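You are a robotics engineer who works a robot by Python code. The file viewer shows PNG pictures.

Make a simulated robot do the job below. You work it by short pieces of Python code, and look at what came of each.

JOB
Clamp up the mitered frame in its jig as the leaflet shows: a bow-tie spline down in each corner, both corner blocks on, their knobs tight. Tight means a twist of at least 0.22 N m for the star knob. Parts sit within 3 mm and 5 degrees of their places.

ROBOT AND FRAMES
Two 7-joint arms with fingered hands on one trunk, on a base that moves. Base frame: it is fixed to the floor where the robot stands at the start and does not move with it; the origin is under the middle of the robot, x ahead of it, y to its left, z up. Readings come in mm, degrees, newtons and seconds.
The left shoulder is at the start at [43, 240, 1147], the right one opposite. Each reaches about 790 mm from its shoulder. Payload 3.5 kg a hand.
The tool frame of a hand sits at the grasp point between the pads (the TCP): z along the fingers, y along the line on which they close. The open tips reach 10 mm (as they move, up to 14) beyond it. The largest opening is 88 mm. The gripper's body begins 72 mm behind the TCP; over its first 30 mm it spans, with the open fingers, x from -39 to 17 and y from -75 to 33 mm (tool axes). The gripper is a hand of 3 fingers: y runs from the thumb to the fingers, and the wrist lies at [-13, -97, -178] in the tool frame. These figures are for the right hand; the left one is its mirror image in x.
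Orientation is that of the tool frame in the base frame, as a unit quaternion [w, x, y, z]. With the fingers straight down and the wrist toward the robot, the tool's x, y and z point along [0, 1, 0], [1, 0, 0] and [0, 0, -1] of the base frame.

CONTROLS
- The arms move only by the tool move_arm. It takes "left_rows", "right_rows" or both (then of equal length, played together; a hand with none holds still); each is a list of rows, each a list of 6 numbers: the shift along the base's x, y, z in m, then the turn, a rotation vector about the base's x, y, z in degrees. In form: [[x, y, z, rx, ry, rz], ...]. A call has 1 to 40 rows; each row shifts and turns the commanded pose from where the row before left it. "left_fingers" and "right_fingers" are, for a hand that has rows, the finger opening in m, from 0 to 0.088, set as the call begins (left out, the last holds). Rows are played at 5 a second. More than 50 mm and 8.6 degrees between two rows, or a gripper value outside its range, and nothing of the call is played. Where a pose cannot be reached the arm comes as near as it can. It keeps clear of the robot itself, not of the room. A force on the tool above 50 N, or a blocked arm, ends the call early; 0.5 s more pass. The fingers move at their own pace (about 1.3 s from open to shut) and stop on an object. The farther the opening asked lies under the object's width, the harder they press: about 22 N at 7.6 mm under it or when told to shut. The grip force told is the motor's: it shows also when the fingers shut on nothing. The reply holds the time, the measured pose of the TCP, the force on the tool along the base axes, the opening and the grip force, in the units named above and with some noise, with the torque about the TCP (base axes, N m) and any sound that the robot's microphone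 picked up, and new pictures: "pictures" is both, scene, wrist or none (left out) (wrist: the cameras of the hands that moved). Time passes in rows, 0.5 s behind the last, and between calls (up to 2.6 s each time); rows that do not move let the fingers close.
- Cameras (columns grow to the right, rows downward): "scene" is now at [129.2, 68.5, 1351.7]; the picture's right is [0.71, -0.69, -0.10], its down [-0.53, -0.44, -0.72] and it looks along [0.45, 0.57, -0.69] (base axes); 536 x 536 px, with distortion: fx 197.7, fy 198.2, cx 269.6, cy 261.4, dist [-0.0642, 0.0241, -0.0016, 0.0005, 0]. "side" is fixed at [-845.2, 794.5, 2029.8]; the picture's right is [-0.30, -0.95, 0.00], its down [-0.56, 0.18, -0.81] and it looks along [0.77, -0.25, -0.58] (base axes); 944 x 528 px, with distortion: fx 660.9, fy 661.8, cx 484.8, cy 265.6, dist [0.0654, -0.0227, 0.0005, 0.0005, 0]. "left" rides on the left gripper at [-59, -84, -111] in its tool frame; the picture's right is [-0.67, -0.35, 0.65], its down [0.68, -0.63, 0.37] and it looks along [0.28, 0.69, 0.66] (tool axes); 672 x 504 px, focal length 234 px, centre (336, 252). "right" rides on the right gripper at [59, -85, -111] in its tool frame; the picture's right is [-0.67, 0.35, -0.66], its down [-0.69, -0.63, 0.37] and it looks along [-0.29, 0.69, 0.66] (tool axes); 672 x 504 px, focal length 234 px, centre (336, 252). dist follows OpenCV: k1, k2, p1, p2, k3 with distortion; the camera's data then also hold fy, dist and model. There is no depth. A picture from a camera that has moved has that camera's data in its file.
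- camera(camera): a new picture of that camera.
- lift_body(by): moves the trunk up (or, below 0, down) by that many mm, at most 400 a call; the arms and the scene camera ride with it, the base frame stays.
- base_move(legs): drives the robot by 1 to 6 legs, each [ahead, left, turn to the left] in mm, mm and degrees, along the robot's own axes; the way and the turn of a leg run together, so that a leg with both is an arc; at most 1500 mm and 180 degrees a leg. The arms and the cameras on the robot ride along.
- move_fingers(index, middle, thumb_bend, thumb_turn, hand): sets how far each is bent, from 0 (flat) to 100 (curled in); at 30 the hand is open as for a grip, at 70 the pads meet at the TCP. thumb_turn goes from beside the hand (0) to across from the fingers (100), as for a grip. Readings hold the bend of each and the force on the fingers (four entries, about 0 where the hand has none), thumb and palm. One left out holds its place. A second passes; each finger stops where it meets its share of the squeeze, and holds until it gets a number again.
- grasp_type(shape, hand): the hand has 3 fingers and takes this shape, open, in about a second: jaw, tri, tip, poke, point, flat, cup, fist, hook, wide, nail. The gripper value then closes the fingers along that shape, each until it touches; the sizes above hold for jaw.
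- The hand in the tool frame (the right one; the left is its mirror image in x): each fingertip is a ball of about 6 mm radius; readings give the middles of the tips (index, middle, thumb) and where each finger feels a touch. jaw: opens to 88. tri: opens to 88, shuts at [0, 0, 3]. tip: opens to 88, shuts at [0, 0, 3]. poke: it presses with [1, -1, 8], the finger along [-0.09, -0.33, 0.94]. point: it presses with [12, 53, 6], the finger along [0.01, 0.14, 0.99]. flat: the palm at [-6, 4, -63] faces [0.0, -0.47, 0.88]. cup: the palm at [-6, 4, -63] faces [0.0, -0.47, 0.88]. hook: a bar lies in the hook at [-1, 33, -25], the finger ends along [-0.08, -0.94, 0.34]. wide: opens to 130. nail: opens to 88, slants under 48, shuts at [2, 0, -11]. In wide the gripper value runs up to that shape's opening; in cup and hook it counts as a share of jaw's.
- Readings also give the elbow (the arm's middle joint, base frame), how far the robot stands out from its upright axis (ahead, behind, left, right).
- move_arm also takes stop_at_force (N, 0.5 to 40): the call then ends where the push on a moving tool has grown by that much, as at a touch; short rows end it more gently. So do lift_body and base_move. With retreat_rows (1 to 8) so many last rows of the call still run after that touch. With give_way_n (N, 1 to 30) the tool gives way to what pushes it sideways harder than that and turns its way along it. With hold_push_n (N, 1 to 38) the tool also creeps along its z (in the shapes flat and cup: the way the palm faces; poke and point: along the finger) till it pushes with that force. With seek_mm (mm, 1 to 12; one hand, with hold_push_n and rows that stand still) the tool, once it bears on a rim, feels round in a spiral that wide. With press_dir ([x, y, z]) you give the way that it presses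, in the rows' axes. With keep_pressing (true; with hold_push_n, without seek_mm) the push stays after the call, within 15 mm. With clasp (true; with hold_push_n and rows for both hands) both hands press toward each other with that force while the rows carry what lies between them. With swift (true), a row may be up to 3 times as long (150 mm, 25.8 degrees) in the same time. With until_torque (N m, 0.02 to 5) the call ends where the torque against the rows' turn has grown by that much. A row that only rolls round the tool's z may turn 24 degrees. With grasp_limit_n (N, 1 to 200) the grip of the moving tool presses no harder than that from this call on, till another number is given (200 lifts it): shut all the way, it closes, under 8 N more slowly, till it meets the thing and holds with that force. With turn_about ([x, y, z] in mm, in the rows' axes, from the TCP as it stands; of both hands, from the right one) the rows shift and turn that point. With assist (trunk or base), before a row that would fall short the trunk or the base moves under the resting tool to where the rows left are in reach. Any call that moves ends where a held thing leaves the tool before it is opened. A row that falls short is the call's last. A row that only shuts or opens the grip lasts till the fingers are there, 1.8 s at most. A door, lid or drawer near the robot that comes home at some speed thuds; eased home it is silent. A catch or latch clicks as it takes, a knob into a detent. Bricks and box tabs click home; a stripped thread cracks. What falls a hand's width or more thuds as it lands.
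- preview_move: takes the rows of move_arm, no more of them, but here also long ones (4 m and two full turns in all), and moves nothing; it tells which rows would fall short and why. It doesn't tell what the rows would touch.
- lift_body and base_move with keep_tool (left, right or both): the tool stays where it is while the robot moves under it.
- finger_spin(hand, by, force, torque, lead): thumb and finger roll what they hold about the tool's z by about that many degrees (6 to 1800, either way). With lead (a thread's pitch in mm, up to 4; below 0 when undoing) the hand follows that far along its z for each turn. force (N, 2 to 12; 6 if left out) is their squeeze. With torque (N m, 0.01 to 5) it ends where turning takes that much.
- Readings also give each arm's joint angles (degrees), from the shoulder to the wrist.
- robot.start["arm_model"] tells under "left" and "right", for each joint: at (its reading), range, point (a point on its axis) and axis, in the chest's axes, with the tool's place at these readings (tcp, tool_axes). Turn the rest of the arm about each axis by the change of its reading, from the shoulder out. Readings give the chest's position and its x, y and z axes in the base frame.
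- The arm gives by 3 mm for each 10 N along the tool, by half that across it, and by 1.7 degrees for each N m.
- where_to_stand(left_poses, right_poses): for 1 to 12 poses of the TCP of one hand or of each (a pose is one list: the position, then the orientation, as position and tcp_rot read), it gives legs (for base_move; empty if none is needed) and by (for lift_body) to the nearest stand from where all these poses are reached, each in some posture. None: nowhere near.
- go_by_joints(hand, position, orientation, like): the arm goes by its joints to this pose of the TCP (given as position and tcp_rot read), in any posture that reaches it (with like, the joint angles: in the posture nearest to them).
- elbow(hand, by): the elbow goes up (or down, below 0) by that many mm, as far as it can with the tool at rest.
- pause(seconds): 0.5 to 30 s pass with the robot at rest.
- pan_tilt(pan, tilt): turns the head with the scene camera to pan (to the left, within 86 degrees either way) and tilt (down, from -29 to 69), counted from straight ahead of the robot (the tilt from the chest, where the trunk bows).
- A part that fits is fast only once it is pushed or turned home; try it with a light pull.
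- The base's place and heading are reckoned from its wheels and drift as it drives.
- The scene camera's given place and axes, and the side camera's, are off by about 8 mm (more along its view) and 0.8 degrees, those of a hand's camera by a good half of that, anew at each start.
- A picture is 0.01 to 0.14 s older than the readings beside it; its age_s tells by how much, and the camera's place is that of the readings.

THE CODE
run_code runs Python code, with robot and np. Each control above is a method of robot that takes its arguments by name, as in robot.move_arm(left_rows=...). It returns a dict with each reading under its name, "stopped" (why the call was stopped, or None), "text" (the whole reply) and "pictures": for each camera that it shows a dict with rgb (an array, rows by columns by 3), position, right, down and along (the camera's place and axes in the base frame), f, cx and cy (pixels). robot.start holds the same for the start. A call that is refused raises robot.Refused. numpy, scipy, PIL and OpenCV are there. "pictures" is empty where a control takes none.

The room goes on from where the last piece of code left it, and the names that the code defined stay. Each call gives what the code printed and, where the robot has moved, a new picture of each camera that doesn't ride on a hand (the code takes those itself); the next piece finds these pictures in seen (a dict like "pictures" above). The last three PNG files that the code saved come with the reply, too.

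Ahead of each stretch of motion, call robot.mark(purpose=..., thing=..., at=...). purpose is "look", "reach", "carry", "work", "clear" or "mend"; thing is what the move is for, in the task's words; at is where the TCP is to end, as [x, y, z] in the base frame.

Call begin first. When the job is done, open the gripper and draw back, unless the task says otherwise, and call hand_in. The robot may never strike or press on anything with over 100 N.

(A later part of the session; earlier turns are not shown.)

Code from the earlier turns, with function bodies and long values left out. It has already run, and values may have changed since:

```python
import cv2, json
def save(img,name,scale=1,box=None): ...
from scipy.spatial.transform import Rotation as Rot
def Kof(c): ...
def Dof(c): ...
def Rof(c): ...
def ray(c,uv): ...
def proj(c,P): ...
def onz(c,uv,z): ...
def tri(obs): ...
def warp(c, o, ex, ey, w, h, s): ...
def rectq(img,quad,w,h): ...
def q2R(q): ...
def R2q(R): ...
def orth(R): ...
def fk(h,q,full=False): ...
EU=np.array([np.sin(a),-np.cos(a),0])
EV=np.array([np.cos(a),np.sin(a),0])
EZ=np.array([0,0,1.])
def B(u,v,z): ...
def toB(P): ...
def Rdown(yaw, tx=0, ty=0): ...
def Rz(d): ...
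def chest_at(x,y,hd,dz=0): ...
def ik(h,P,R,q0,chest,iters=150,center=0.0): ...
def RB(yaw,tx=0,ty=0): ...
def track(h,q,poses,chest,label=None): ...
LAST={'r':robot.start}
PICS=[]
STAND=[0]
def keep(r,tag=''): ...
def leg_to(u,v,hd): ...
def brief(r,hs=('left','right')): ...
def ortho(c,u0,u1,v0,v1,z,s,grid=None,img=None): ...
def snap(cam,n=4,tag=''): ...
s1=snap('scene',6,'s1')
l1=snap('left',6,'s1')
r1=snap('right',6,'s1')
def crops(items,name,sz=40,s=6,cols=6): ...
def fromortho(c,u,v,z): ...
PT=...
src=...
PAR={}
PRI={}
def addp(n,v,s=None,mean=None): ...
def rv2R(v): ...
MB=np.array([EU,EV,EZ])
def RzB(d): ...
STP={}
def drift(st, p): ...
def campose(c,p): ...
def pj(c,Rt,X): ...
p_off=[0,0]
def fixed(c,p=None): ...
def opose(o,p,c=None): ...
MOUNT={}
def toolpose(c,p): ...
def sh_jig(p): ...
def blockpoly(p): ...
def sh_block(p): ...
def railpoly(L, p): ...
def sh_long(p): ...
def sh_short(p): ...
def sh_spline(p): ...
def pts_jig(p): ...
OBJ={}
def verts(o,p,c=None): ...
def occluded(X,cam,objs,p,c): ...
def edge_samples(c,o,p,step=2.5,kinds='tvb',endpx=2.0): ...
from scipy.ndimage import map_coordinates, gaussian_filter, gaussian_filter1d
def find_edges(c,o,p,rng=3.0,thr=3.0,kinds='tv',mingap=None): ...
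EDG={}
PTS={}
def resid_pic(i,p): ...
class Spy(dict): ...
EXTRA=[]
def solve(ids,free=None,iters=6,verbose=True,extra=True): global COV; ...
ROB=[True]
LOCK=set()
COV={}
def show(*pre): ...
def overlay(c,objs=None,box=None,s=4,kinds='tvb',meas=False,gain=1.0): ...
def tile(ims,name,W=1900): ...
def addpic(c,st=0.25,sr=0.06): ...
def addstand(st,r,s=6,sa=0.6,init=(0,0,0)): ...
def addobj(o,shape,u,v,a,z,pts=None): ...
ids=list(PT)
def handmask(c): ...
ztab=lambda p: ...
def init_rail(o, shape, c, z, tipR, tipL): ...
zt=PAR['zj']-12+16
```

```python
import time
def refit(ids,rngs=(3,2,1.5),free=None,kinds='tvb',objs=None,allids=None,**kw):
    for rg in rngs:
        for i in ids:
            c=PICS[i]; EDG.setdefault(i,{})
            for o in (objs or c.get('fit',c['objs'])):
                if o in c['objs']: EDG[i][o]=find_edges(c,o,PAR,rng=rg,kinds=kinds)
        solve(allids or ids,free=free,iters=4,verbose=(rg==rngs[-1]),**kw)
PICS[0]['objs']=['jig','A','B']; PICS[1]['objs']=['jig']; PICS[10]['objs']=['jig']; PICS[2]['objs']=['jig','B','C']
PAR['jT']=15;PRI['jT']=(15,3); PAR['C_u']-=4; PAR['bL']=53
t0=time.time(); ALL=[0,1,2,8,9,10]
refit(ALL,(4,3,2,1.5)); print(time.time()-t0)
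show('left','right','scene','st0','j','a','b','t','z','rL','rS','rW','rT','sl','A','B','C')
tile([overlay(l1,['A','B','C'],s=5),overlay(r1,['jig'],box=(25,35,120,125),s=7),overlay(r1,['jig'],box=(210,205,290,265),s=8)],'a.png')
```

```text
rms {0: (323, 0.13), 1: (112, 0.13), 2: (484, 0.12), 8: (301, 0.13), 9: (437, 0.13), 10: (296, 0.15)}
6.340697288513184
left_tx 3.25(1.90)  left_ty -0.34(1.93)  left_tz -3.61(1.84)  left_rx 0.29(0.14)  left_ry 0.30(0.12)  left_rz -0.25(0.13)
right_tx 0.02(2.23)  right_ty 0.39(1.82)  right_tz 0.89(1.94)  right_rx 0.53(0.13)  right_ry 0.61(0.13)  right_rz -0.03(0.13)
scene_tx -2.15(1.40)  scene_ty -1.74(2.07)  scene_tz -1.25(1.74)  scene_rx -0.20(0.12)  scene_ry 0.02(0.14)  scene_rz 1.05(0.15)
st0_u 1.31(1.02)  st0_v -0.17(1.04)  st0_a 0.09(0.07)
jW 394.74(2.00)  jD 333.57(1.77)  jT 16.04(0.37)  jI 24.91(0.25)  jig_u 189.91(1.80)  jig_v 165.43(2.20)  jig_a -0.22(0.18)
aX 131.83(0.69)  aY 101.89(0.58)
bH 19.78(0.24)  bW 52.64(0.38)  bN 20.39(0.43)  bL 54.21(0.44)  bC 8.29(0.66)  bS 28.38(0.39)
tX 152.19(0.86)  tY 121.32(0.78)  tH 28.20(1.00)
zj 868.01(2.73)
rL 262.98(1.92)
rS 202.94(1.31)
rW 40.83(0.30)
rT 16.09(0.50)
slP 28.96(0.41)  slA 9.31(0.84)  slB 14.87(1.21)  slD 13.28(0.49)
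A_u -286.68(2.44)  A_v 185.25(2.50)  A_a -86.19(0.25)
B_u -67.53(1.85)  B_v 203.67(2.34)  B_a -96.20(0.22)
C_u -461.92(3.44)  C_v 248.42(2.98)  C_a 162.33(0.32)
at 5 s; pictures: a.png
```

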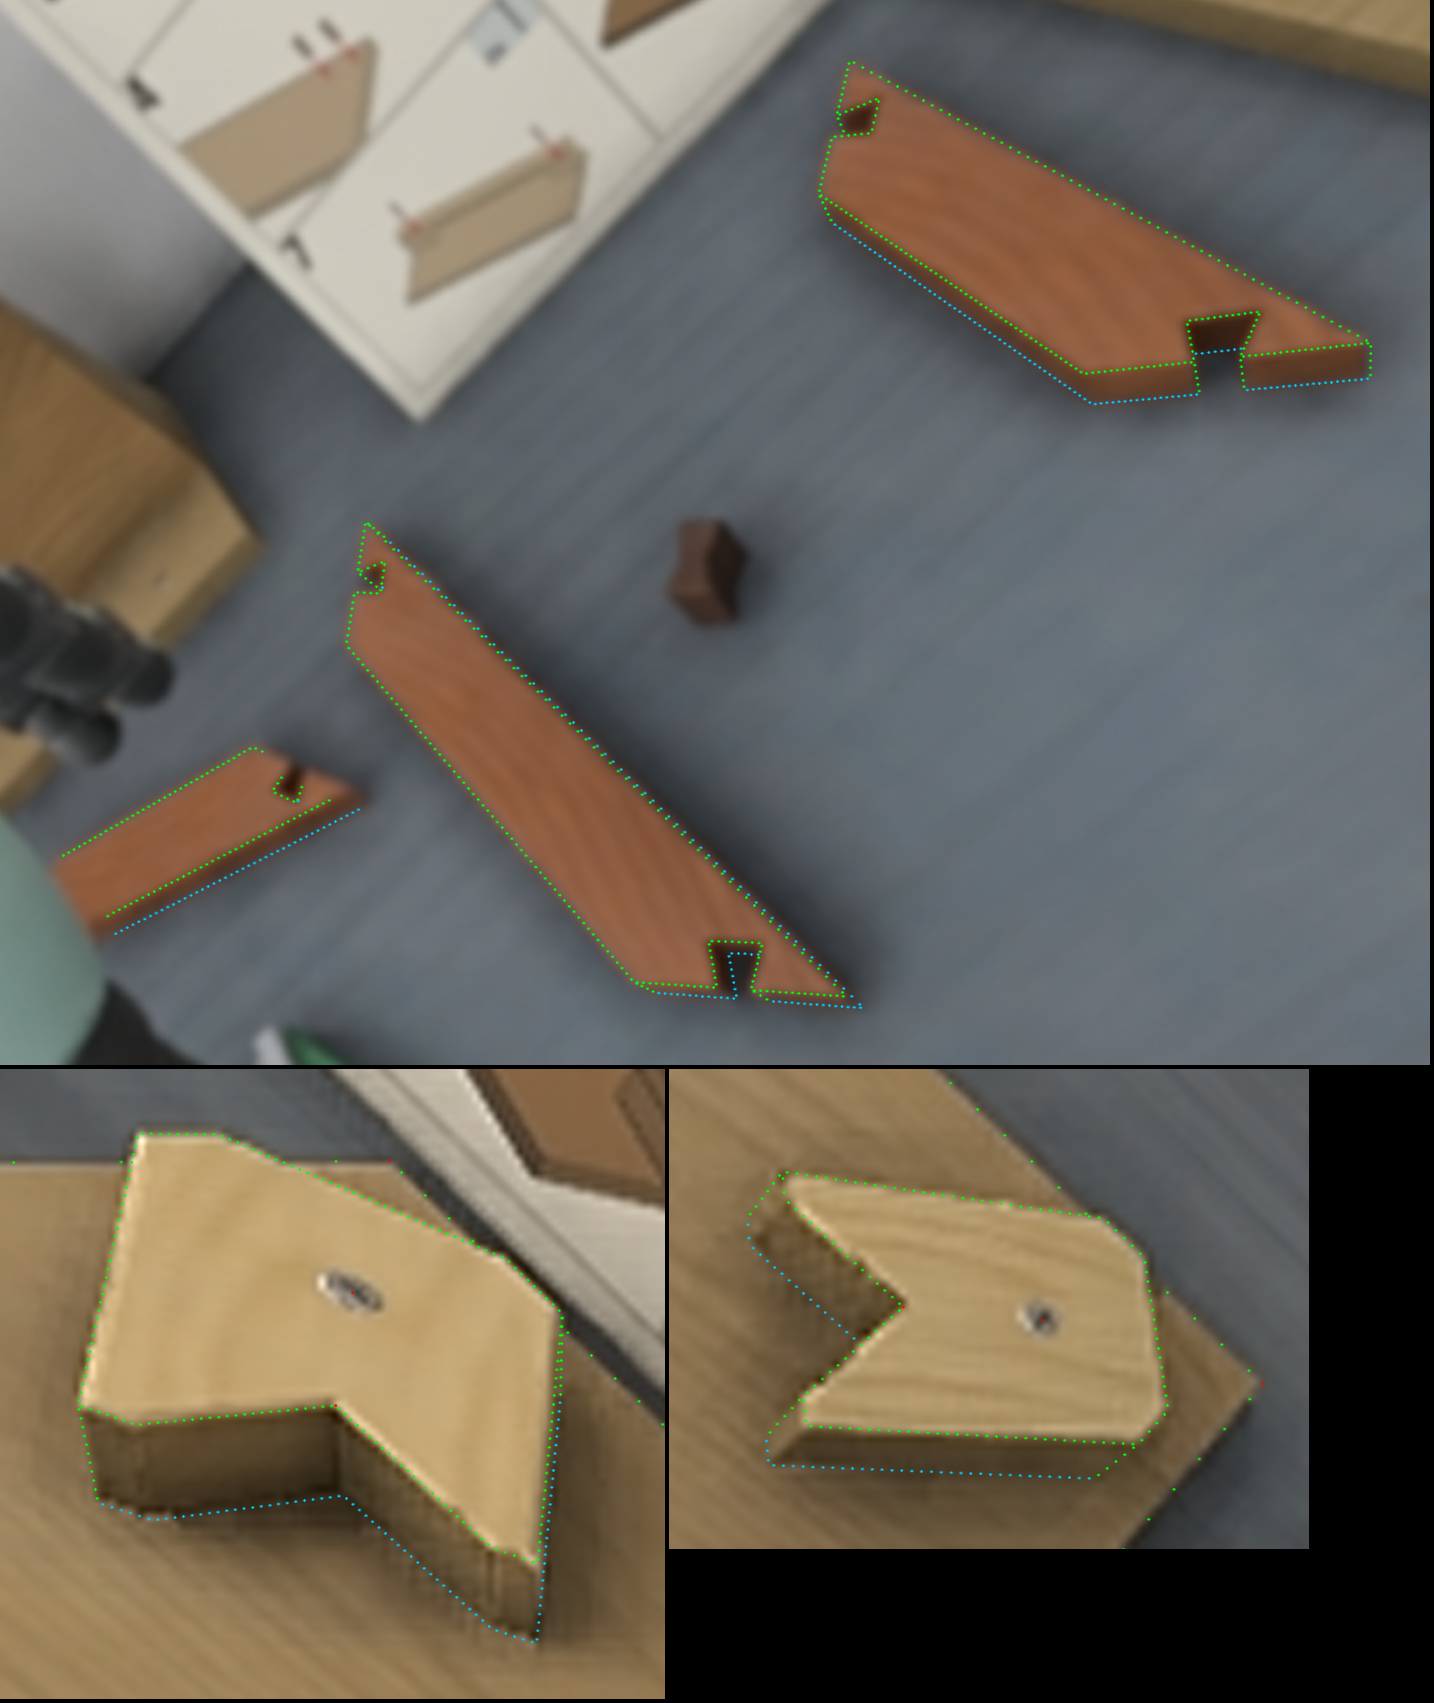

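```python
src2=r'''
def RBt(yaw,tx=0,ty=0): return MB@RB(yaw,tx,ty)      # tool orientation in bench axes
def yawof(R): return np.degrees(np.arctan2(-R[0,1],R[1,1]))
def tcp_read(h,r=None):
    r=r or LAST['r']; D,d=drift(STAND[0],PAR)
    return D@MB@q2R(r[h+'_tcp_rot']),D@toB(r[h+'_position'])+d
def tcp_cam(h):
    c=robot.camera(camera=h)['pictures'][h]; R=MB@Rof(c); t=toB(c['position']); Rm,tm=MOUNT[h]; Rt=R@Rm.T
    D,d=drift(STAND[0],PAR); return D@Rt,D@(t-Rt@tm)+d
CUR=tcp_read
def path_rows(h,wps,vmax=40,wmax=8.0,start=None,ease=True,blend=0,n=None):
    # wps: list of (pos, R) in true bench coords; smooth path through them
    R0_,p0=start or CUR(h); Ps=[np.array(p0)]+[np.array(w[0],float) for w in wps]; Rs=[R0_]
    for w in wps: Rs.append(w[1] if w[1] is not None else Rs[-1])
    dense=[];cost=[0]
    for k in range(len(wps)):
        rv=Rot.from_matrix(Rs[k+1]@Rs[k].T).as_rotvec(); v=wps[k][2] if len(wps[k])>2 else vmax
        cst=max(np.linalg.norm(Ps[k+1]-Ps[k])/v,np.degrees(np.linalg.norm(rv))/wmax,1e-6); cost.append(cost[-1]+cst); dense.append(rv)
    tot=cost[-1]
    def at(s):
        s=min(max(s,0),tot); k=min(np.searchsorted(cost,s,side='right')-1,len(wps)-1); f=(s-cost[k])/(cost[k+1]-cost[k])
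        return Ps[k]+f*(Ps[k+1]-Ps[k]),Rot.from_rotvec(dense[k]*f).as_matrix()@Rs[k]
    if n is None: n=max(1,int(np.ceil(tot+(1.0 if ease and tot>1.5 else 0)-1e-6)))
    w=np.ones(n)
    if ease and n>=3: w[0]=w[-1]=0.5
    ss=np.cumsum(w)/w.sum()*tot; D,_=drift(STAND[0],PAR); W=MB.T@D.T; rows=[]; pp,Rp=Ps[0],Rs[0]
    for s in ss:
        p,R=at(s); b=min(blend,s,tot-s)
        if b>0: p=np.mean([at(s+x)[0] for x in np.linspace(-b,b,9)],0)
        rows.append(list(W@(p-pp)/1000)+list(W@np.degrees(Rot.from_matrix(R@Rp.T).as_rotvec()))); pp,Rp=p,R
    return [[float(x) for x in r] for r in rows]
def W_(p):
    D,d=drift(STAND[0],PAR); return [float(x) for x in B(*(D.T@(np.array(p,float)-d)))]
def mark(purpose,thing,p): robot.mark(purpose=purpose,thing=thing,at=W_(p))
LOG=[]
def go(h,wps,fingers=None,vmax=40,wmax=8.0,blend=0,hold=0,ease=True,check=True,n=None,**kw):
    rows=path_rows(h,wps,vmax,wmax,ease=ease,blend=blend,n=n)+[[0.]*6]*hold
    if check:
        pv=robot.preview_move(**{h+'_rows':rows})
        if not pv_ok(pv): print('PREVIEW',pv['text']); raise Exception('preview falls short')
    a={h+'_rows':rows}
    if fingers is not None: a[h+'_fingers']=fingers/1000
    r=robot.move_arm(**a,**kw); keep(r); LOG.append(r); rep(r,h); return r
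def rep(r,h):
    R,p=tcp_read(h,r); R2,p2=tcp_cam(h); D,_=drift(STAND[0],PAR)
    print('t %.1f'%r['time'],h,'p',p.round(1),'yaw %.2f'%yawof(R),'zax',R[:2,2].round(3),'| cam',p2.round(1),'%.2f'%yawof(R2),'| F',(MB@np.array(r[h+'_ft_force'])).round(1),'T',(MB@np.array(r[h+'_torque'])).round(2),'w',r[h+'_width'],'g',r[h+'_grasp_force'],'q',np.round(r[h+'_joint angles']).astype(int),'stopped',r['stopped'])
    for l in r['text'].split('\n'):
        if l.split(':')[0] not in robot.start: print('  >>',l)
def look(cam,objs,n=4,tag=''):
    c=snap(cam,n,tag); c['objs']=list(objs); c['mask']=handmask(c); addpic(c); return c
'''
exec(src2)
def rail_center(o):
    R,t=opose(o,PAR); return t+R@np.array([0,-PAR['rW']/2,0])
cA=rail_center('A'); print(cA,PAR['A_a'])
wp=[((-330,135,1010),RBt(-48))]
pv=robot.preview_move(left_rows=path_rows('left',wp+[((cA[0],cA[1],915),RBt(PAR['A_a']))])); print(pv)
```

```text
[-307.05  183.9   851.97] -86.18503142377915
{'stopped': None, 'text': 'every row is in reach\nleft fingertips at the last pose, as now bent (base frame): [[459.0, 534.0, 914.0], [472.0, 539.0, 913.0], [418.0, 624.0, 915.0]]', 'every row is in reach': '', 'left fingertips at the last pose, as now bent (base frame)': [[459.0, 534.0, 914.0], [472.0, 539.0, 913.0], [418.0, 624.0, 915.0]], 'pictures': {}}
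at 5 s; pictures: scene, side
```

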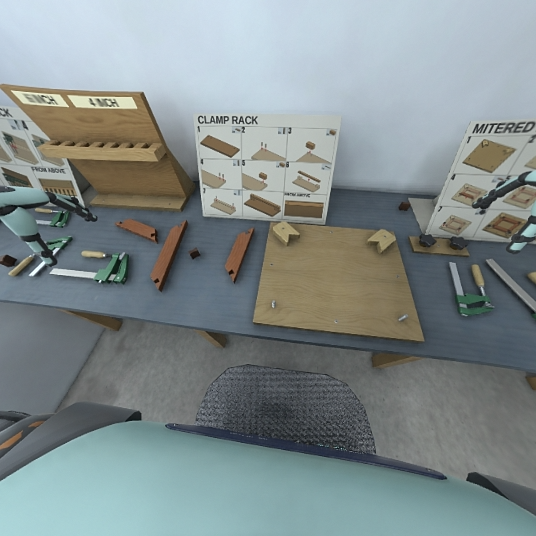

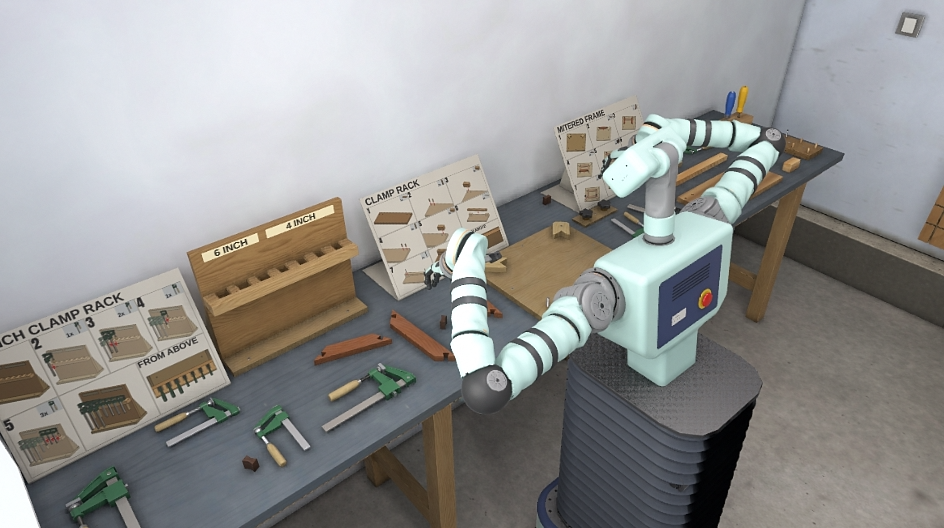

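```python
def pv_ok(pv): return pv['text'].startswith('every row is in reach')
mark('reach','long rail of the frame',(cA[0],cA[1],868))
r=go('left',[((-309,135,1010),RBt(-48))],fingers=70)
c1=look('left',['jig','A','B','C'])
r=go('left',[((cA[0],cA[1],915),RBt(PAR['A_a']))])
c2=look('left',['jig','A','B','C'])
print(r['left_fingertips'])
tile([overlay(c1,box=(0,0,672,504),s=2.5)],'a.png');tile([overlay(c2,box=(0,0,672,504),s=2.5)],'b.png')
```

```text
t 7.7 left p [-308.2  131.8 1012.2] yaw -47.79 zax [-0.  0.] | cam [-308.6  130.9 1012.5] -47.92 | F [-0.4 -0.6  0.2] T [-0.   -0.01 -0.01] w 69.4 g 0.0 q [  2  89  17 111 132 -79  -6] stopped None
  >> left joints allow a turn about the tool's z of: [50.0, -140.0]
t 9.5 left p [-306.7  183.6  913.2] yaw -86.34 zax [ 0. -0.] | cam [-306.5  183.1  914.8] -86.50 | F [-0.4 -0.2 -0.1] T [ 0.01  0.02 -0.01] w 69.4 g 0.1 q [  35   70  -16   84  142 -107  -40] stopped None
  >> left joints allow a turn about the tool's z of: [40.0, -160.0]
[[-4.8, 41.3, 2.9], [8.7, 40.3, 3.5], [0.5, -40.7, 2.8]]
at 10 s; pictures: scene, side, a.png, b.png
```

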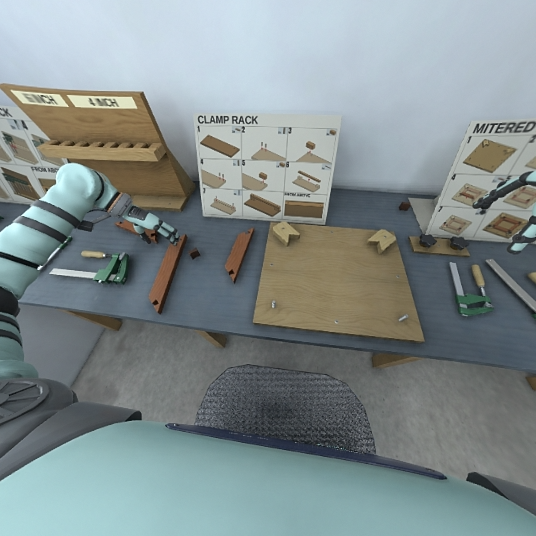

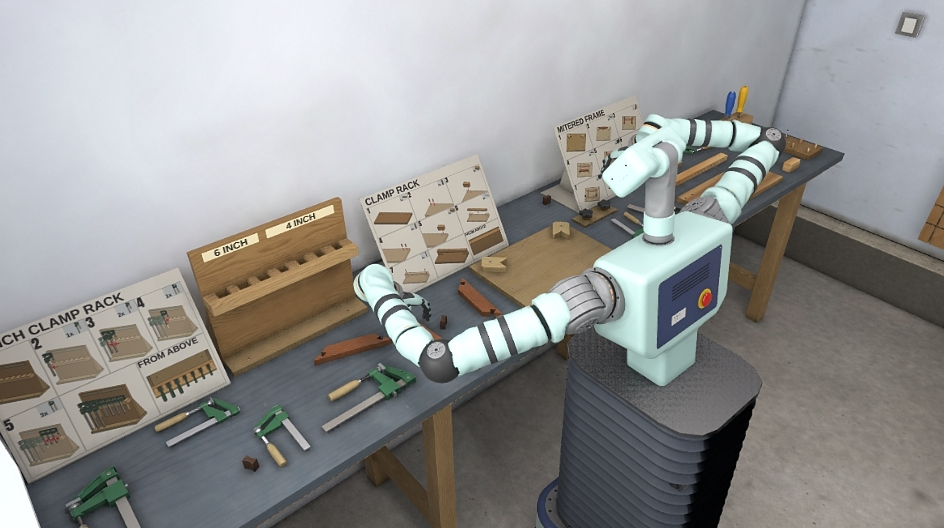

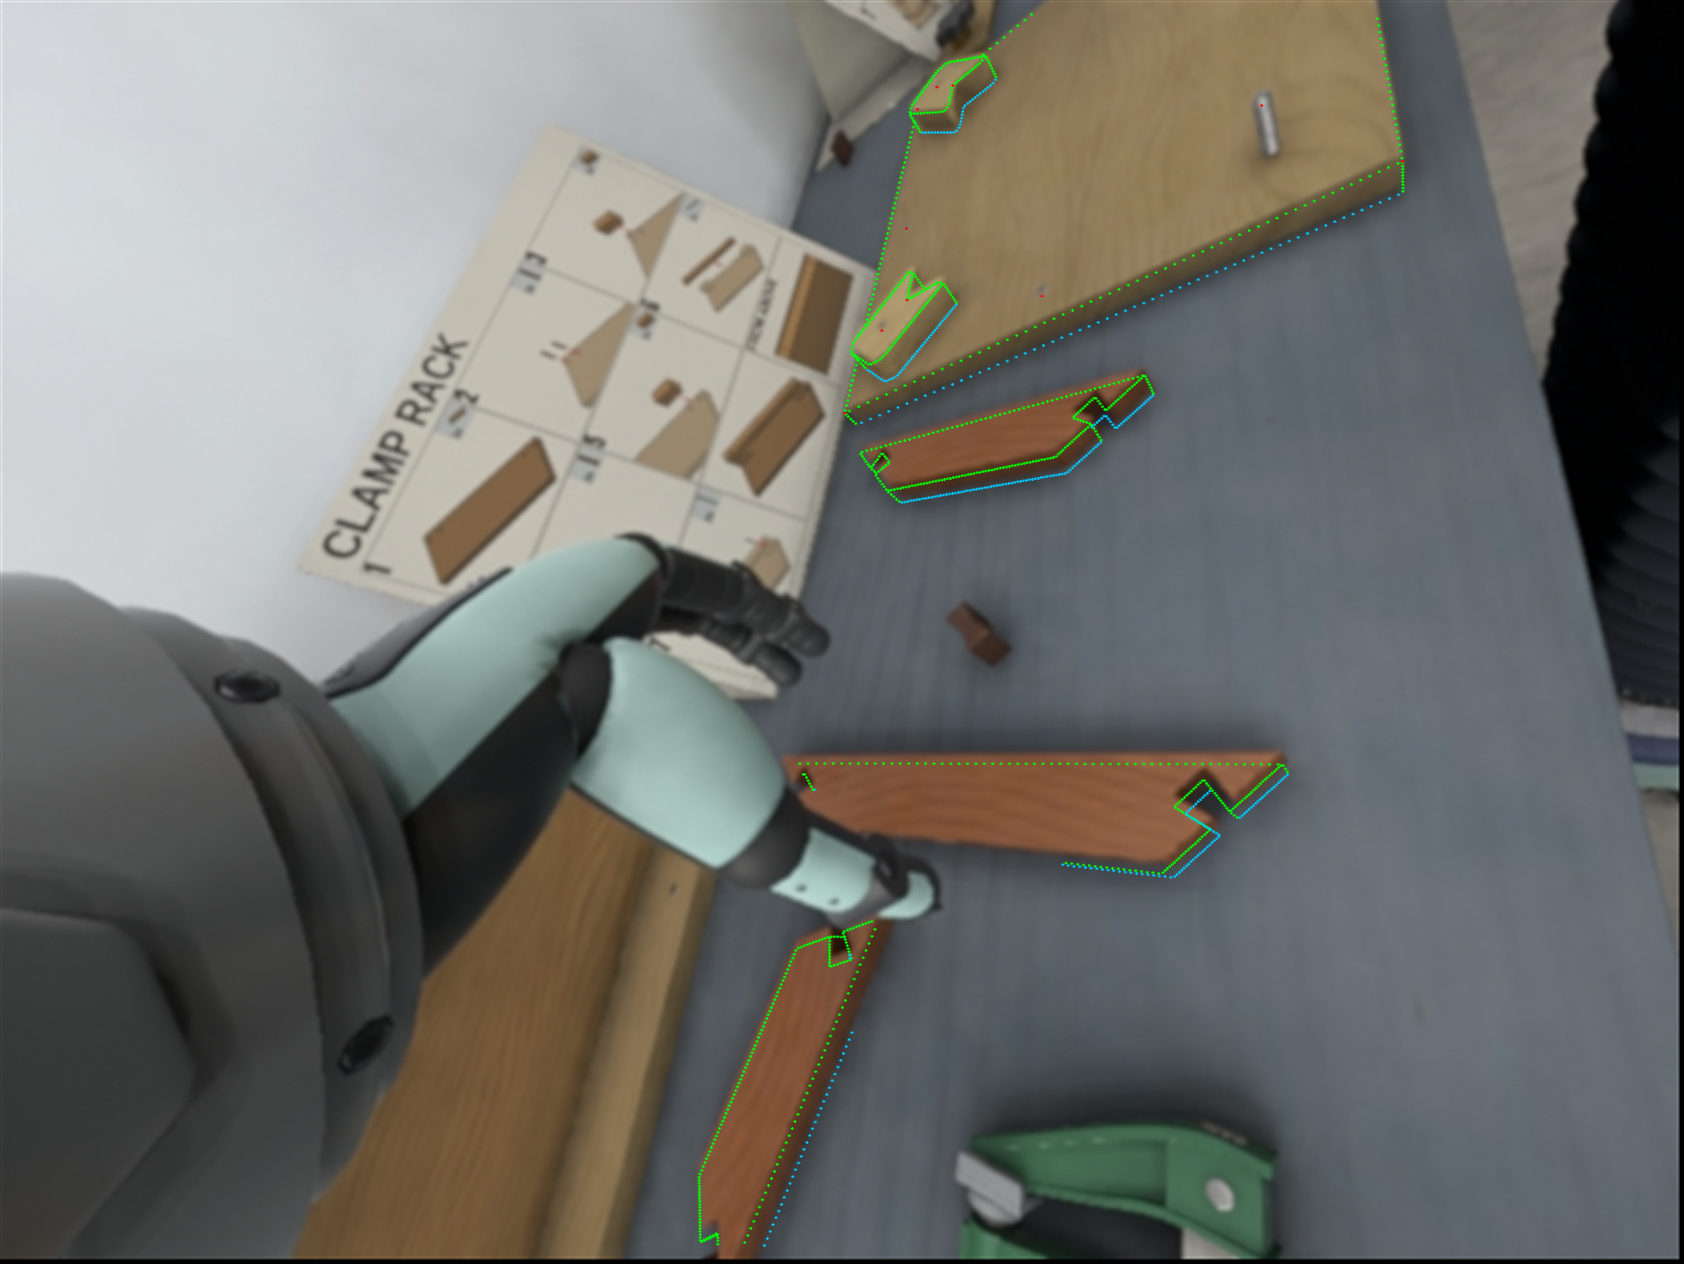

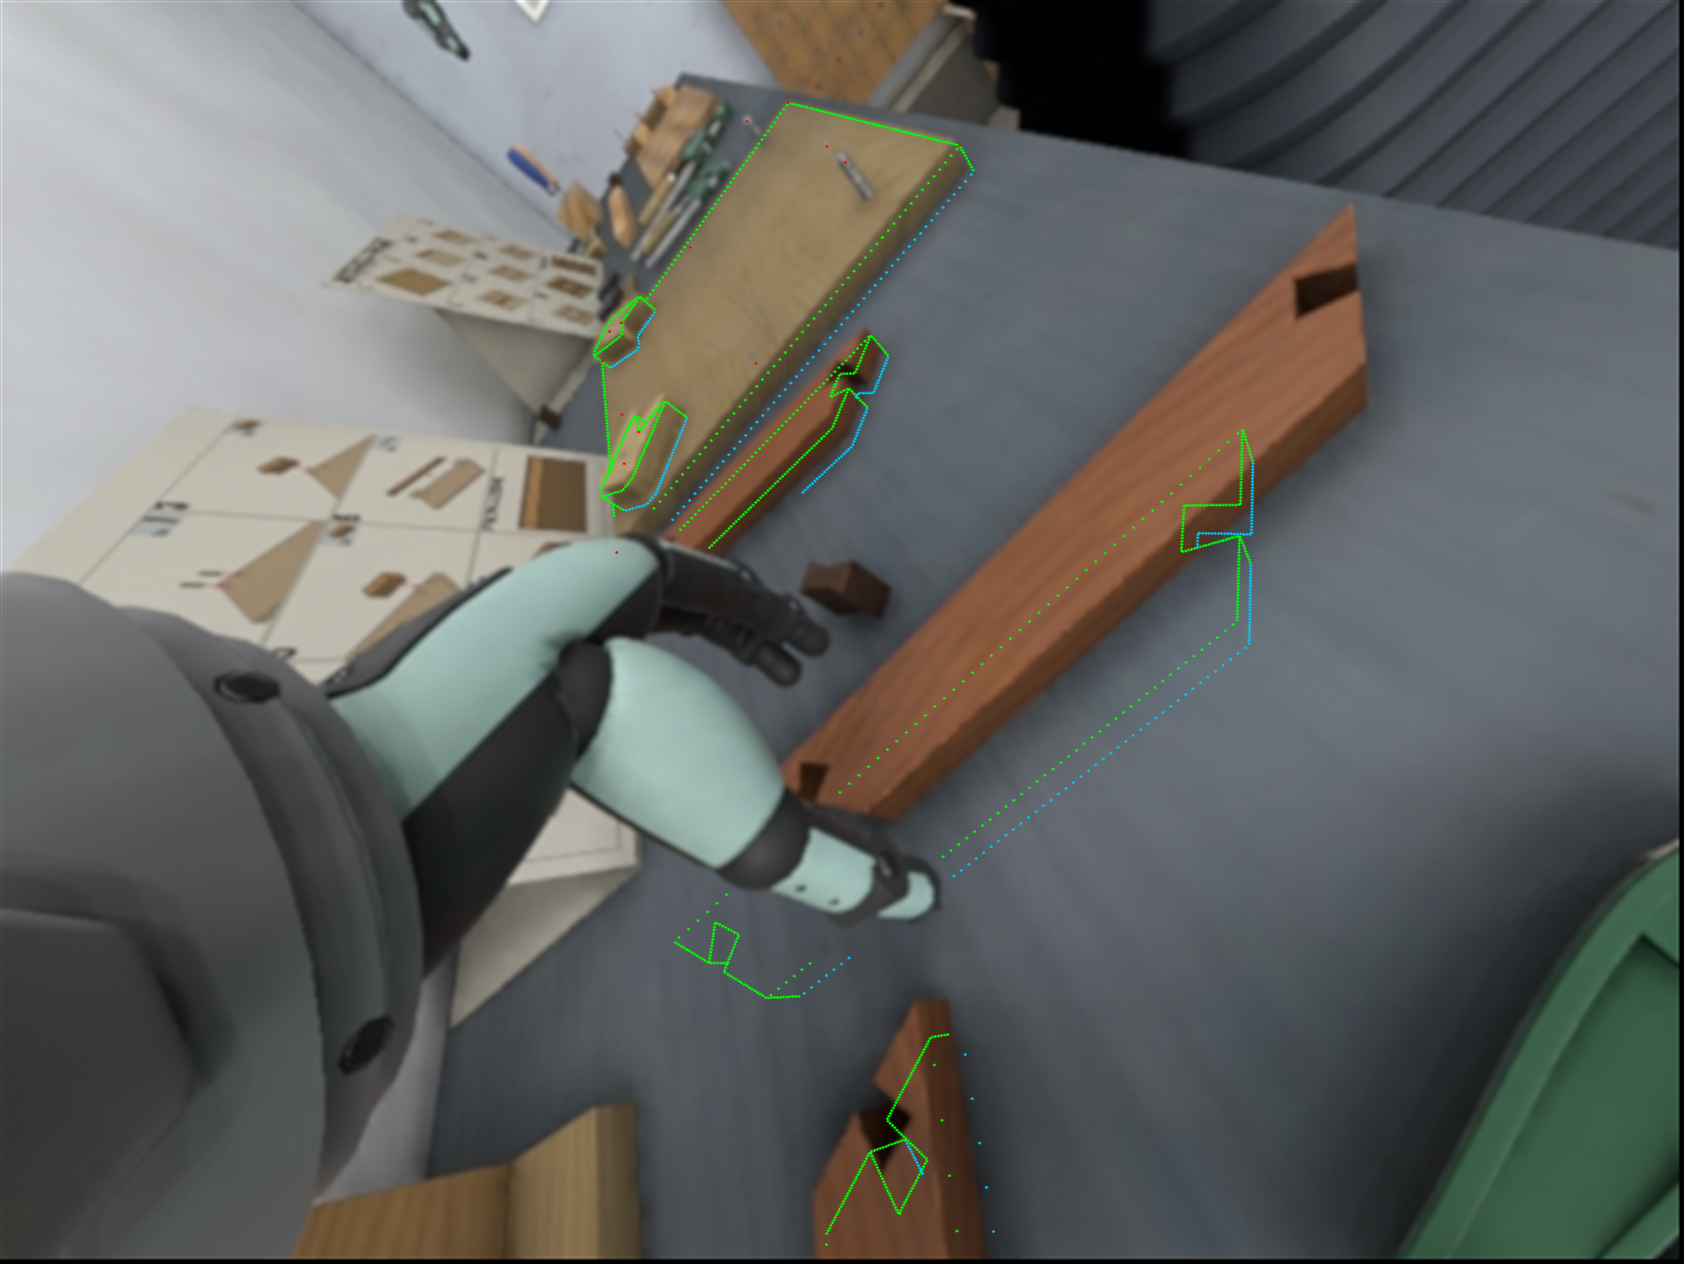

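```python
s2=look('scene',['jig','A2','B','C'])
sd2=snap('side',4)
init_rail('A2',sh_long,c2,PAR['zj'],(1353/2.5,205/2.5),(1353/2.5,205/2.5)) 
f=fixed(c2); z=PAR['zj']
tip=toB(onz(f,(1353/2.5,205/2.5),z)); e=toB(onz(f,(790/2.5,760/2.5),z)); d=(tip-e)/np.linalg.norm(tip-e)
m=tip-d*130; PAR['A2_u'],PAR['A2_v'],PAR['A2_a']=m[0],m[1],np.degrees(np.arctan2(d[1],d[0])); show('A')
c2['objs']=['jig','A2','B','C']
dif=np.abs(s2['rgb']-s1['rgb']).max(2)
tile([overlay(s2,s=4),np.clip(cv2.resize(np.dstack([dif]*3)[150:350]*4,None,fx=3,fy=3),0,255).astype(np.uint8)],'a.png')
tile([overlay(c2,s=2.5)],'b.png')
```

```text
A2 [-242.85   -9.68  868.01] 0.0 0.0
A_u -286.68(2.44)  A_v 185.25(2.50)  A_a -86.19(0.25)  A2_u -253.75(0.00)  A2_v 119.86(0.00)  A2_a -85.19(0.00)
at 10 s; pictures: a.png, b.png
```

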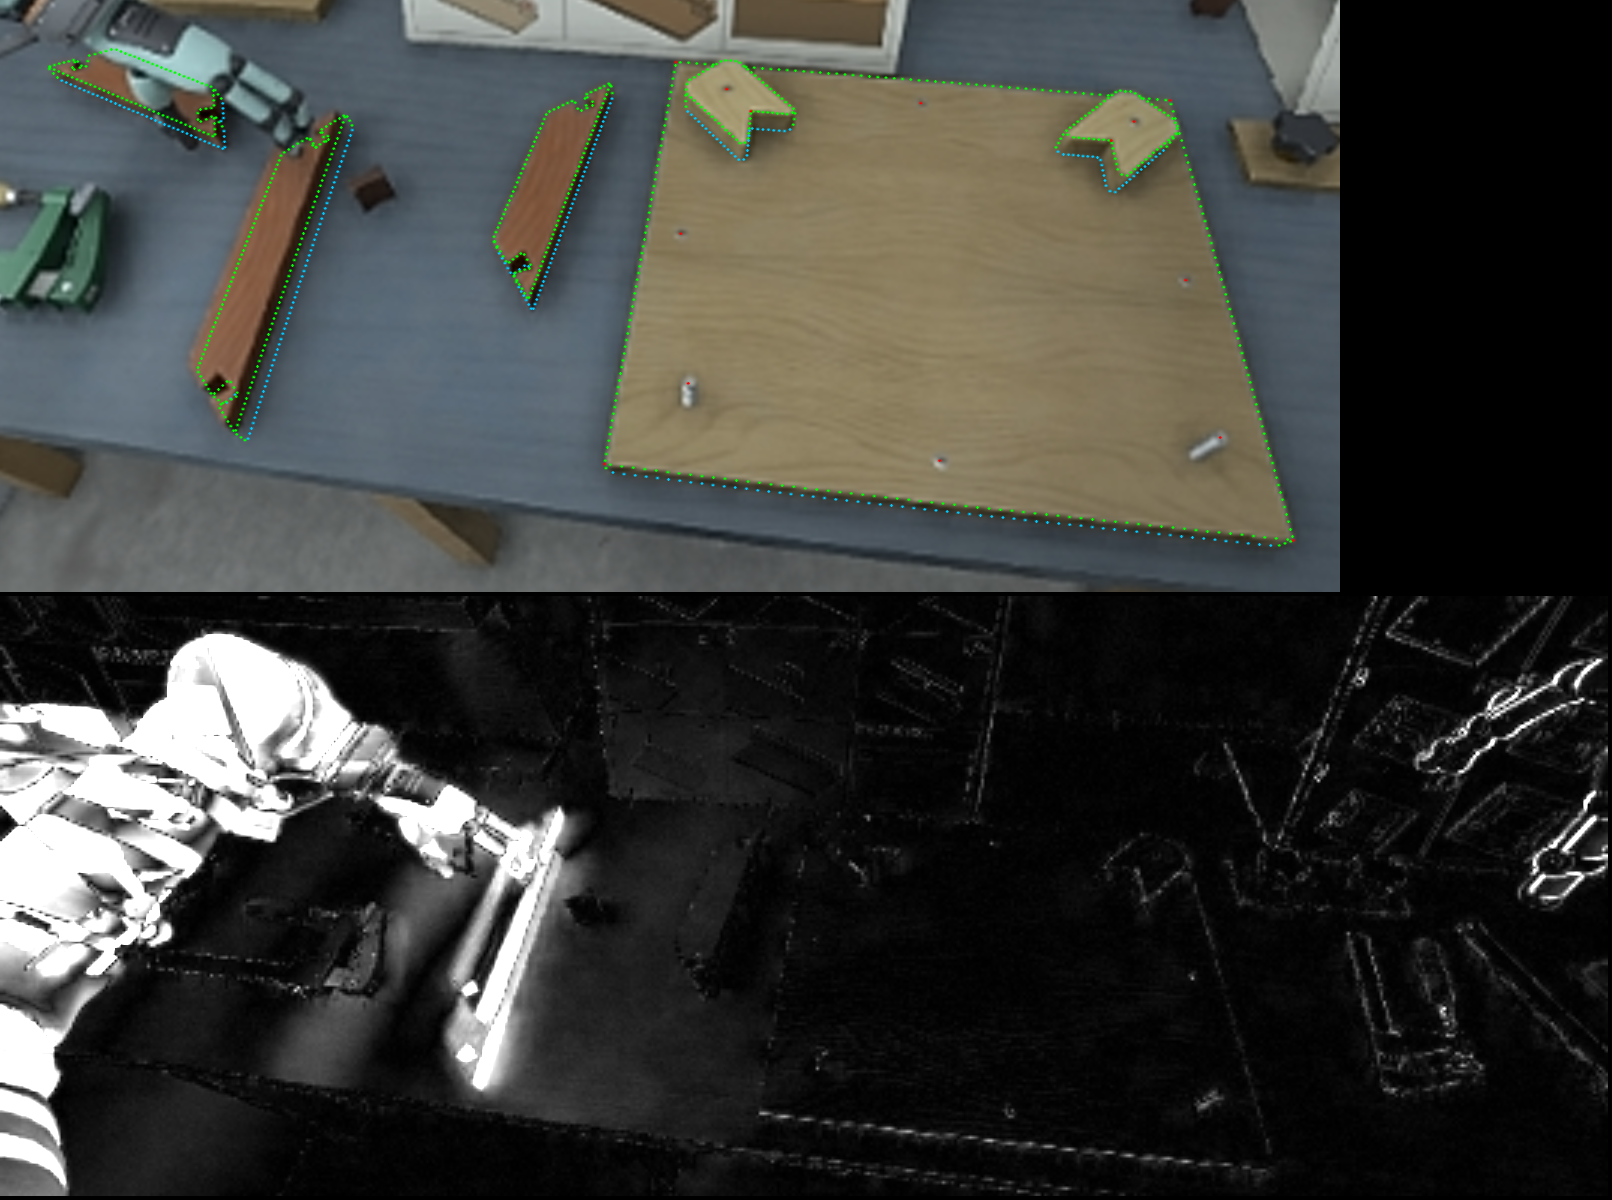

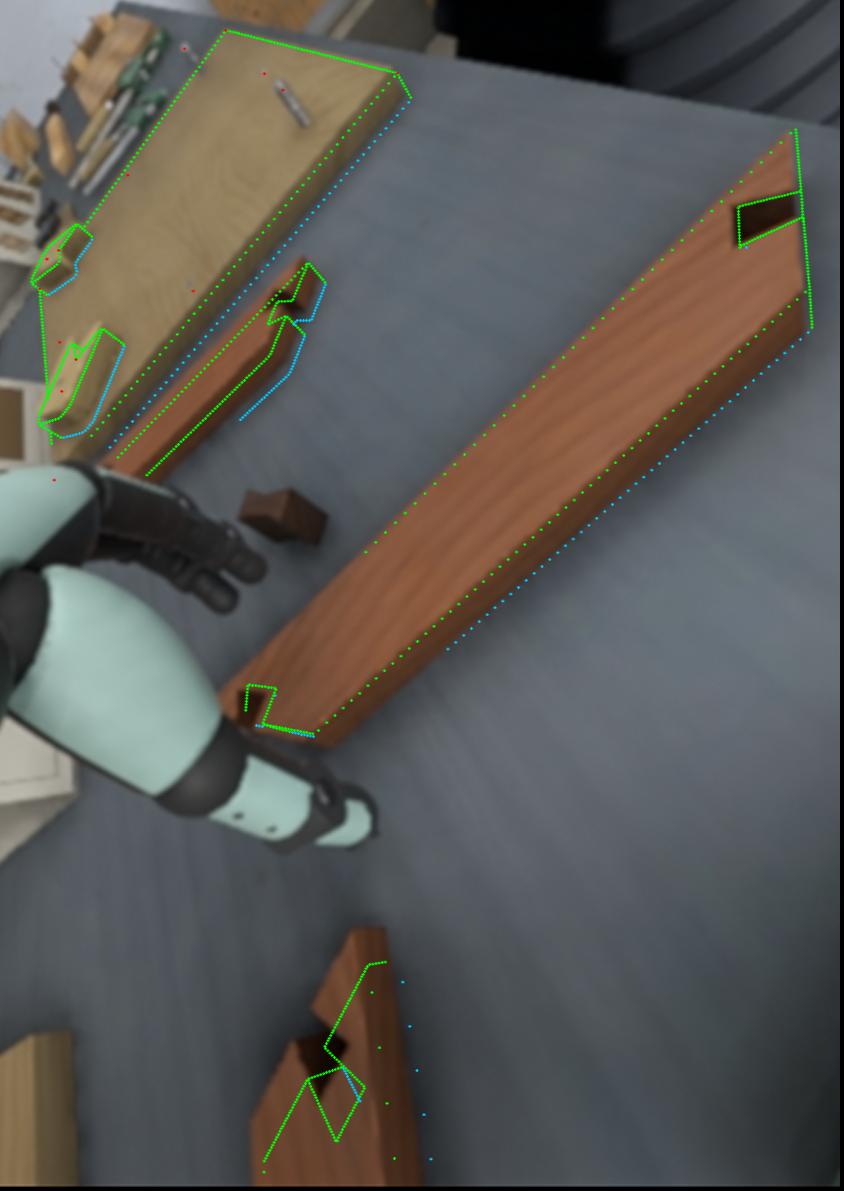

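```python
def pts_of(shape):
    def f(p):
        poly,z0,z1=shape(p)[0]; d={'v%d'%i:(x,y,z1) for i,(x,y) in enumerate(poly)}; d.update({'w%d'%i:(x,y,z0) for i,(x,y) in enumerate(poly)}); return d
    return f
for o in('A','A2','B','C'): OBJ[o]['pts']=pts_of(OBJ[o]['shape'])
# rail vertices: v0 inner right, v5 tip right, v6 tip left, v11 inner left
tmp={c1['id']:{'jig':dict(sL=(1042/2.5,290/2.5),bL=(882/2.5,325/2.5),cFL=(1403/2.5,157/2.5)),'A':dict(v5=(1283/2.5,753/2.5),v0=(1161/2.5,861/2.5)),'B':dict(v5=(1142/2.5,369/2.5))},
     c2['id']:{'jig':dict(sL=(752/2.5,357/2.5),cFL=(955/2.5,140/2.5)),'A2':dict(v5=(1353/2.5,205/2.5),v0=(1367/2.5,362/2.5),v11=(872/2.5,808/2.5)),'C':dict(v6=(918/2.5,1000/2.5),v11=(815/2.5,1192/2.5))}}
for i in tmp: PTS[i]={o:{k:np.array(v) for k,v in d.items()} for o,d in tmp[i].items()}
ALL+= [c1['id'],c2['id']]
ROB[0]=False; solve(ALL); ROB[0]=True
s2['fit']=['jig','B']
for i in tmp: PTS[i]={}
refit(ALL,(3,2,1.5,1.5))
show('left','right','scene','st0','j','a','b','t','z','rL','rS','rW','rT','sl','A','B','C','p%d_'%c1['id'],'p%d_'%c2['id'],'p9_','p2_')
tile([overlay(c2,s=3),overlay(c1,['jig','A','B'],s=3)],'b.png')
```

```text
rms {0: (323, 0.15), 1: (112, 0.15), 2: (484, 0.13), 8: (301, 0.14), 9: (437, 0.14), 10: (296, 0.15), 11: (12, 0.55), 12: (14, 0.33)}
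rms {0: (331, 0.13), 1: (112, 0.12), 2: (478, 0.14), 8: (303, 0.12), 9: (445, 0.16), 10: (293, 0.17), 11: (633, 0.12), 12: (622, 0.17)}
rms {0: (331, 0.13), 1: (112, 0.13), 2: (478, 0.14), 8: (304, 0.12), 9: (445, 0.16), 10: (294, 0.17), 11: (633, 0.12), 12: (622, 0.17)}
left_tx 7.17(1.29)  left_ty -0.80(0.95)  left_tz -6.69(1.38)  left_rx 0.31(0.10)  left_ry 0.18(0.07)  left_rz -0.30(0.10)
right_tx -2.70(1.74)  right_ty 1.08(1.50)  right_tz -2.55(1.52)  right_rx 0.55(0.11)  right_ry 0.59(0.12)  right_rz -0.05(0.11)
scene_tx -2.26(1.11)  scene_ty 0.94(1.75)  scene_tz -1.69(1.65)  scene_rx -0.17(0.11)  scene_ry 0.00(0.11)  scene_rz 1.02(0.12)
st0_u 1.42(0.73)  st0_v 1.18(0.55)  st0_a 0.06(0.06)
jW 390.94(0.86)  jD 330.52(0.73)  jT 15.77(0.20)  jI 24.73(0.22)  jig_u 188.91(0.92)  jig_v 160.35(1.06)  jig_a -0.19(0.14)
aX 130.47(0.33)  aY 100.74(0.31)
bH 19.76(0.17)  bW 52.50(0.27)  bN 20.31(0.41)  bL 53.73(0.35)  bC 8.38(0.59)  bS 28.20(0.36)
tX 150.73(0.53)  tY 120.20(0.50)  tH 28.00(0.96)
zj 871.42(2.02)
rL 260.63(0.92)
rS 200.52(0.63)
rW 40.25(0.13)
rT 16.60(0.19)
slP 28.46(0.16)  slA 9.46(0.34)  slB 15.09(0.42)  slD 13.19(0.16)
A_u -282.61(0.55)  A_v 179.40(0.58)  A_a -86.14(0.18)  A2_u -258.91(0.51)  A2_v 118.44(0.57)  A2_a -85.09(0.16)
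B_u -66.17(0.60)  B_v 197.71(0.63)  B_a -96.21(0.17)
C_u -455.72(0.80)  C_v 241.87(0.78)  C_a 162.32(0.19)
p11_tx 0.10(0.21)  p11_ty 0.31(0.22)  p11_tz 0.11(0.21)  p11_rx 0.07(0.04)  p11_ry -0.02(0.04)  p11_rz 0.02(0.04)
p12_tx -0.16(0.24)  p12_ty -0.14(0.24)  p12_tz -0.03(0.22)  p12_rx -0.03(0.05)  p12_ry -0.02(0.04)  p12_rz 0.03(0.04)
p9_tx -0.03(0.24)  p9_ty -0.09(0.24)  p9_tz -0.11(0.23)  p9_rx -0.03(0.05)  p9_ry 0.04(0.05)  p9_rz 0.00(0.04)
p2_tx 0.09(0.24)  p2_ty -0.11(0.24)  p2_tz 0.03(0.23)  p2_rx -0.06(0.05)  p2_ry -0.03(0.04)  p2_rz -0.06(0.05)
at 10 s; pictures: b.png
```

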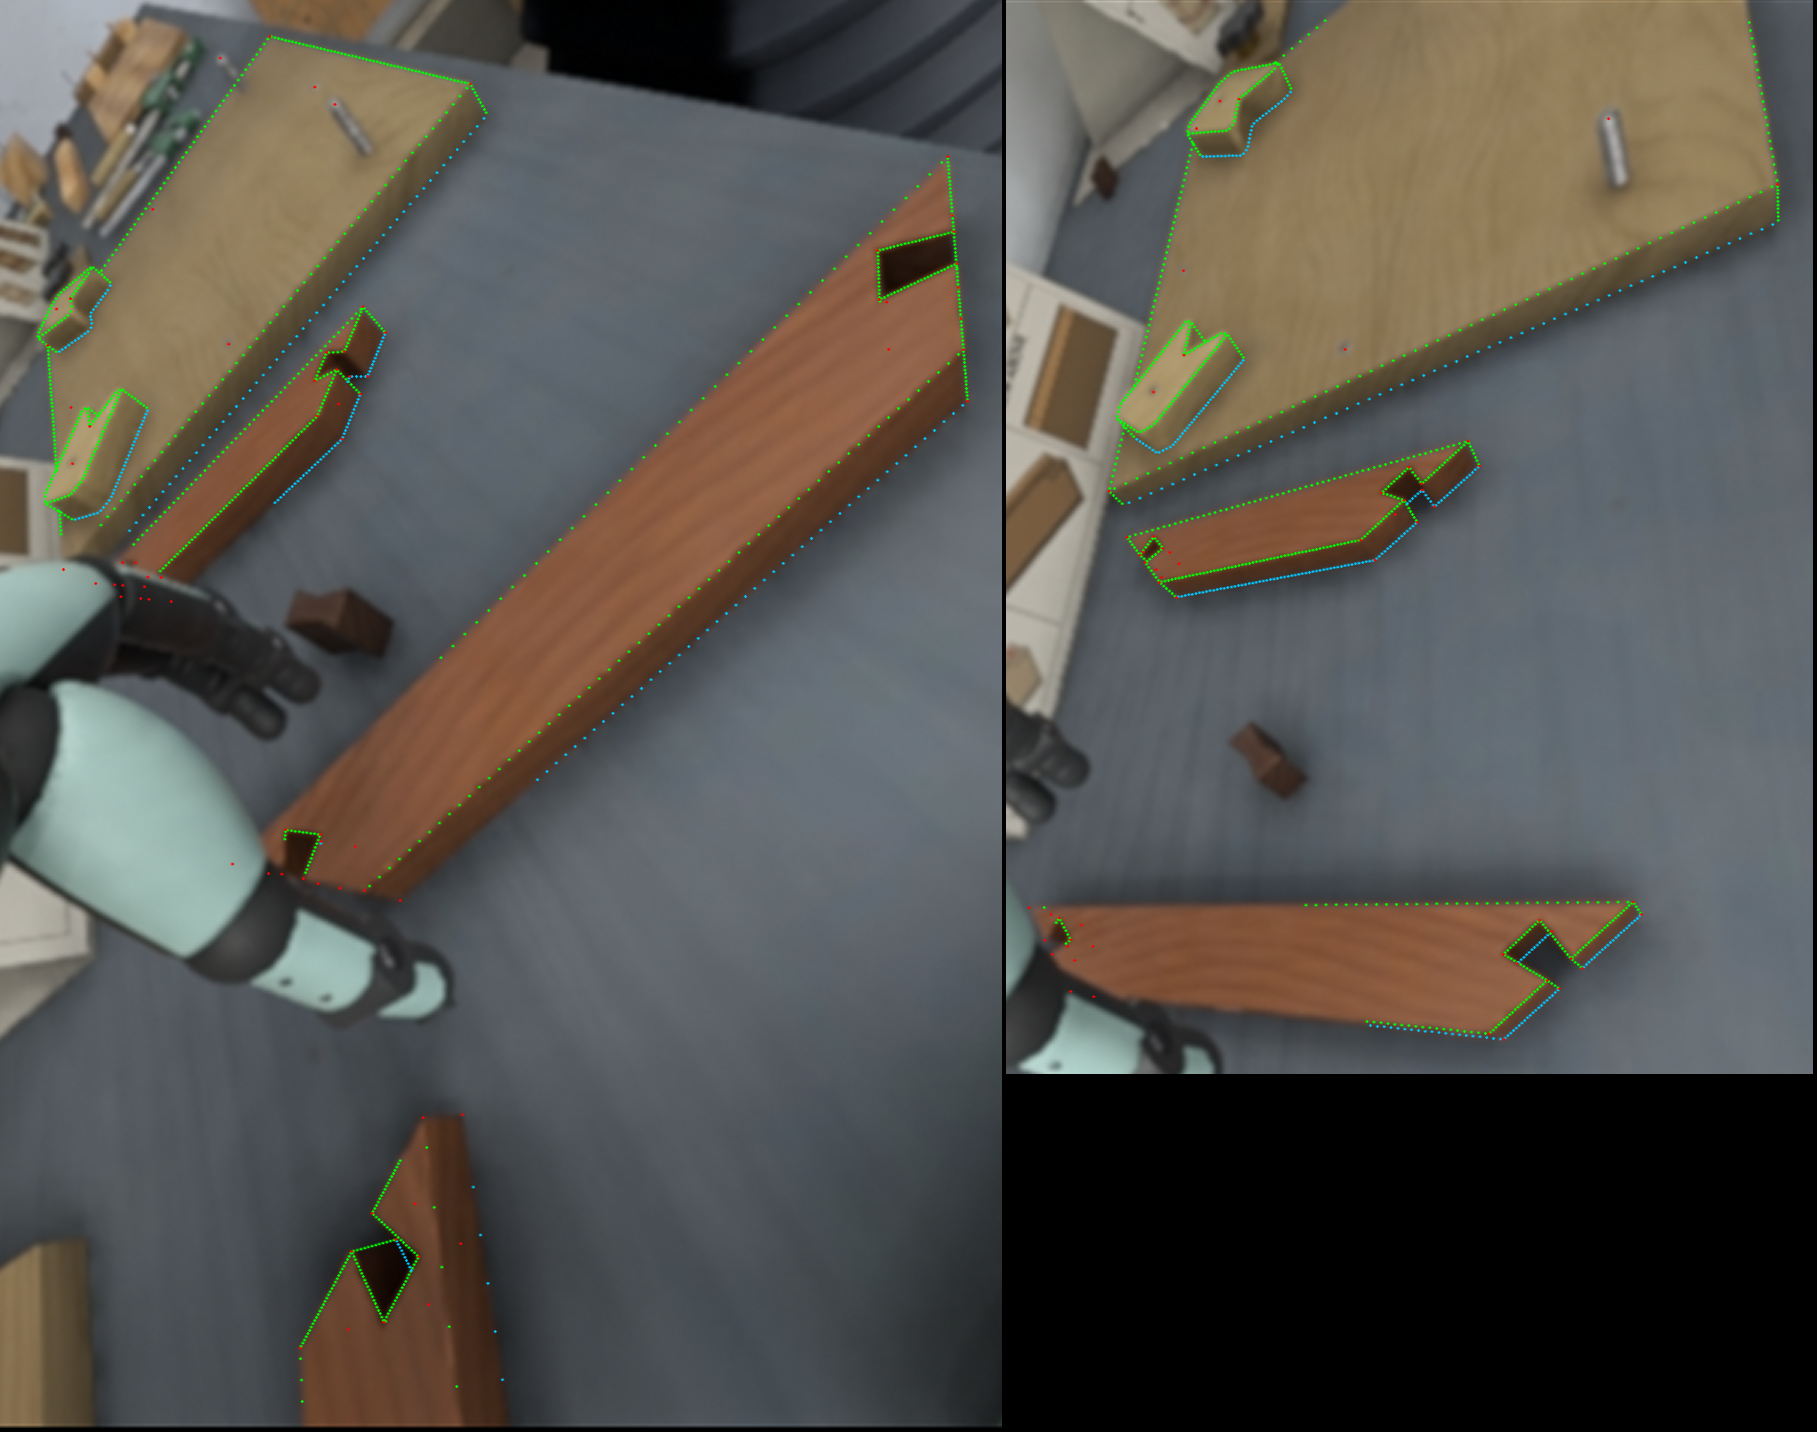

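```python
def tips_overlay(c,h=None,s=6,rad=6,box=None):
    h=h or c['cam']; Rt=campose(c,PAR)
    if h==c['cam']: R,t=toolpose(c,PAR)
    else:
        D,d=drift(c['stand'],PAR); R=D@MB@q2R(c['r'][h+'_tcp_rot']); t=D@toB(c['r'][h+'_position'])+d
    X=np.array(c['r'][h+'_fingertips'])@R.T+t; w=pj(c,Rt,X)
    if box is None: box=(int(w[:,0].min())-30,int(w[:,1].min())-25,int(w[:,0].max())+25,int(w[:,1].max())+25)
    M=np.float32([[1/s,0,box[0]],[0,1/s,box[1]]])
    im=cv2.warpAffine(np.clip(255*(np.asarray(c['rgb'])/255.)**0.6,0,255).astype(np.uint8),M,((box[2]-box[0])*s,(box[3]-box[1])*s),flags=cv2.INTER_CUBIC|cv2.WARP_INVERSE_MAP)
    for x in X:
        d=x-Rt[1]; d/=np.linalg.norm(d); a=np.cross(d,[0,0,1]); a/=np.linalg.norm(a); b=np.cross(d,a)
        th=np.linspace(0,2*np.pi,30)[:,None]
        for q in pj(c,Rt,x+rad*(np.cos(th)*a+np.sin(th)*b)): cv2.circle(im,tuple(((q-box[:2])*s).round().astype(int).tolist()),1,(255,0,0),-1)
    return im
tile([tips_overlay(l1,s=5),tips_overlay(c2,s=5),tips_overlay(r1,s=5),tips_overlay(s2,'left',s=8),tips_overlay(s1,'left',s=6),tips_overlay(s2,'right',s=6)],'a.png')
```

```text
at 10 s; pictures: a.png
```

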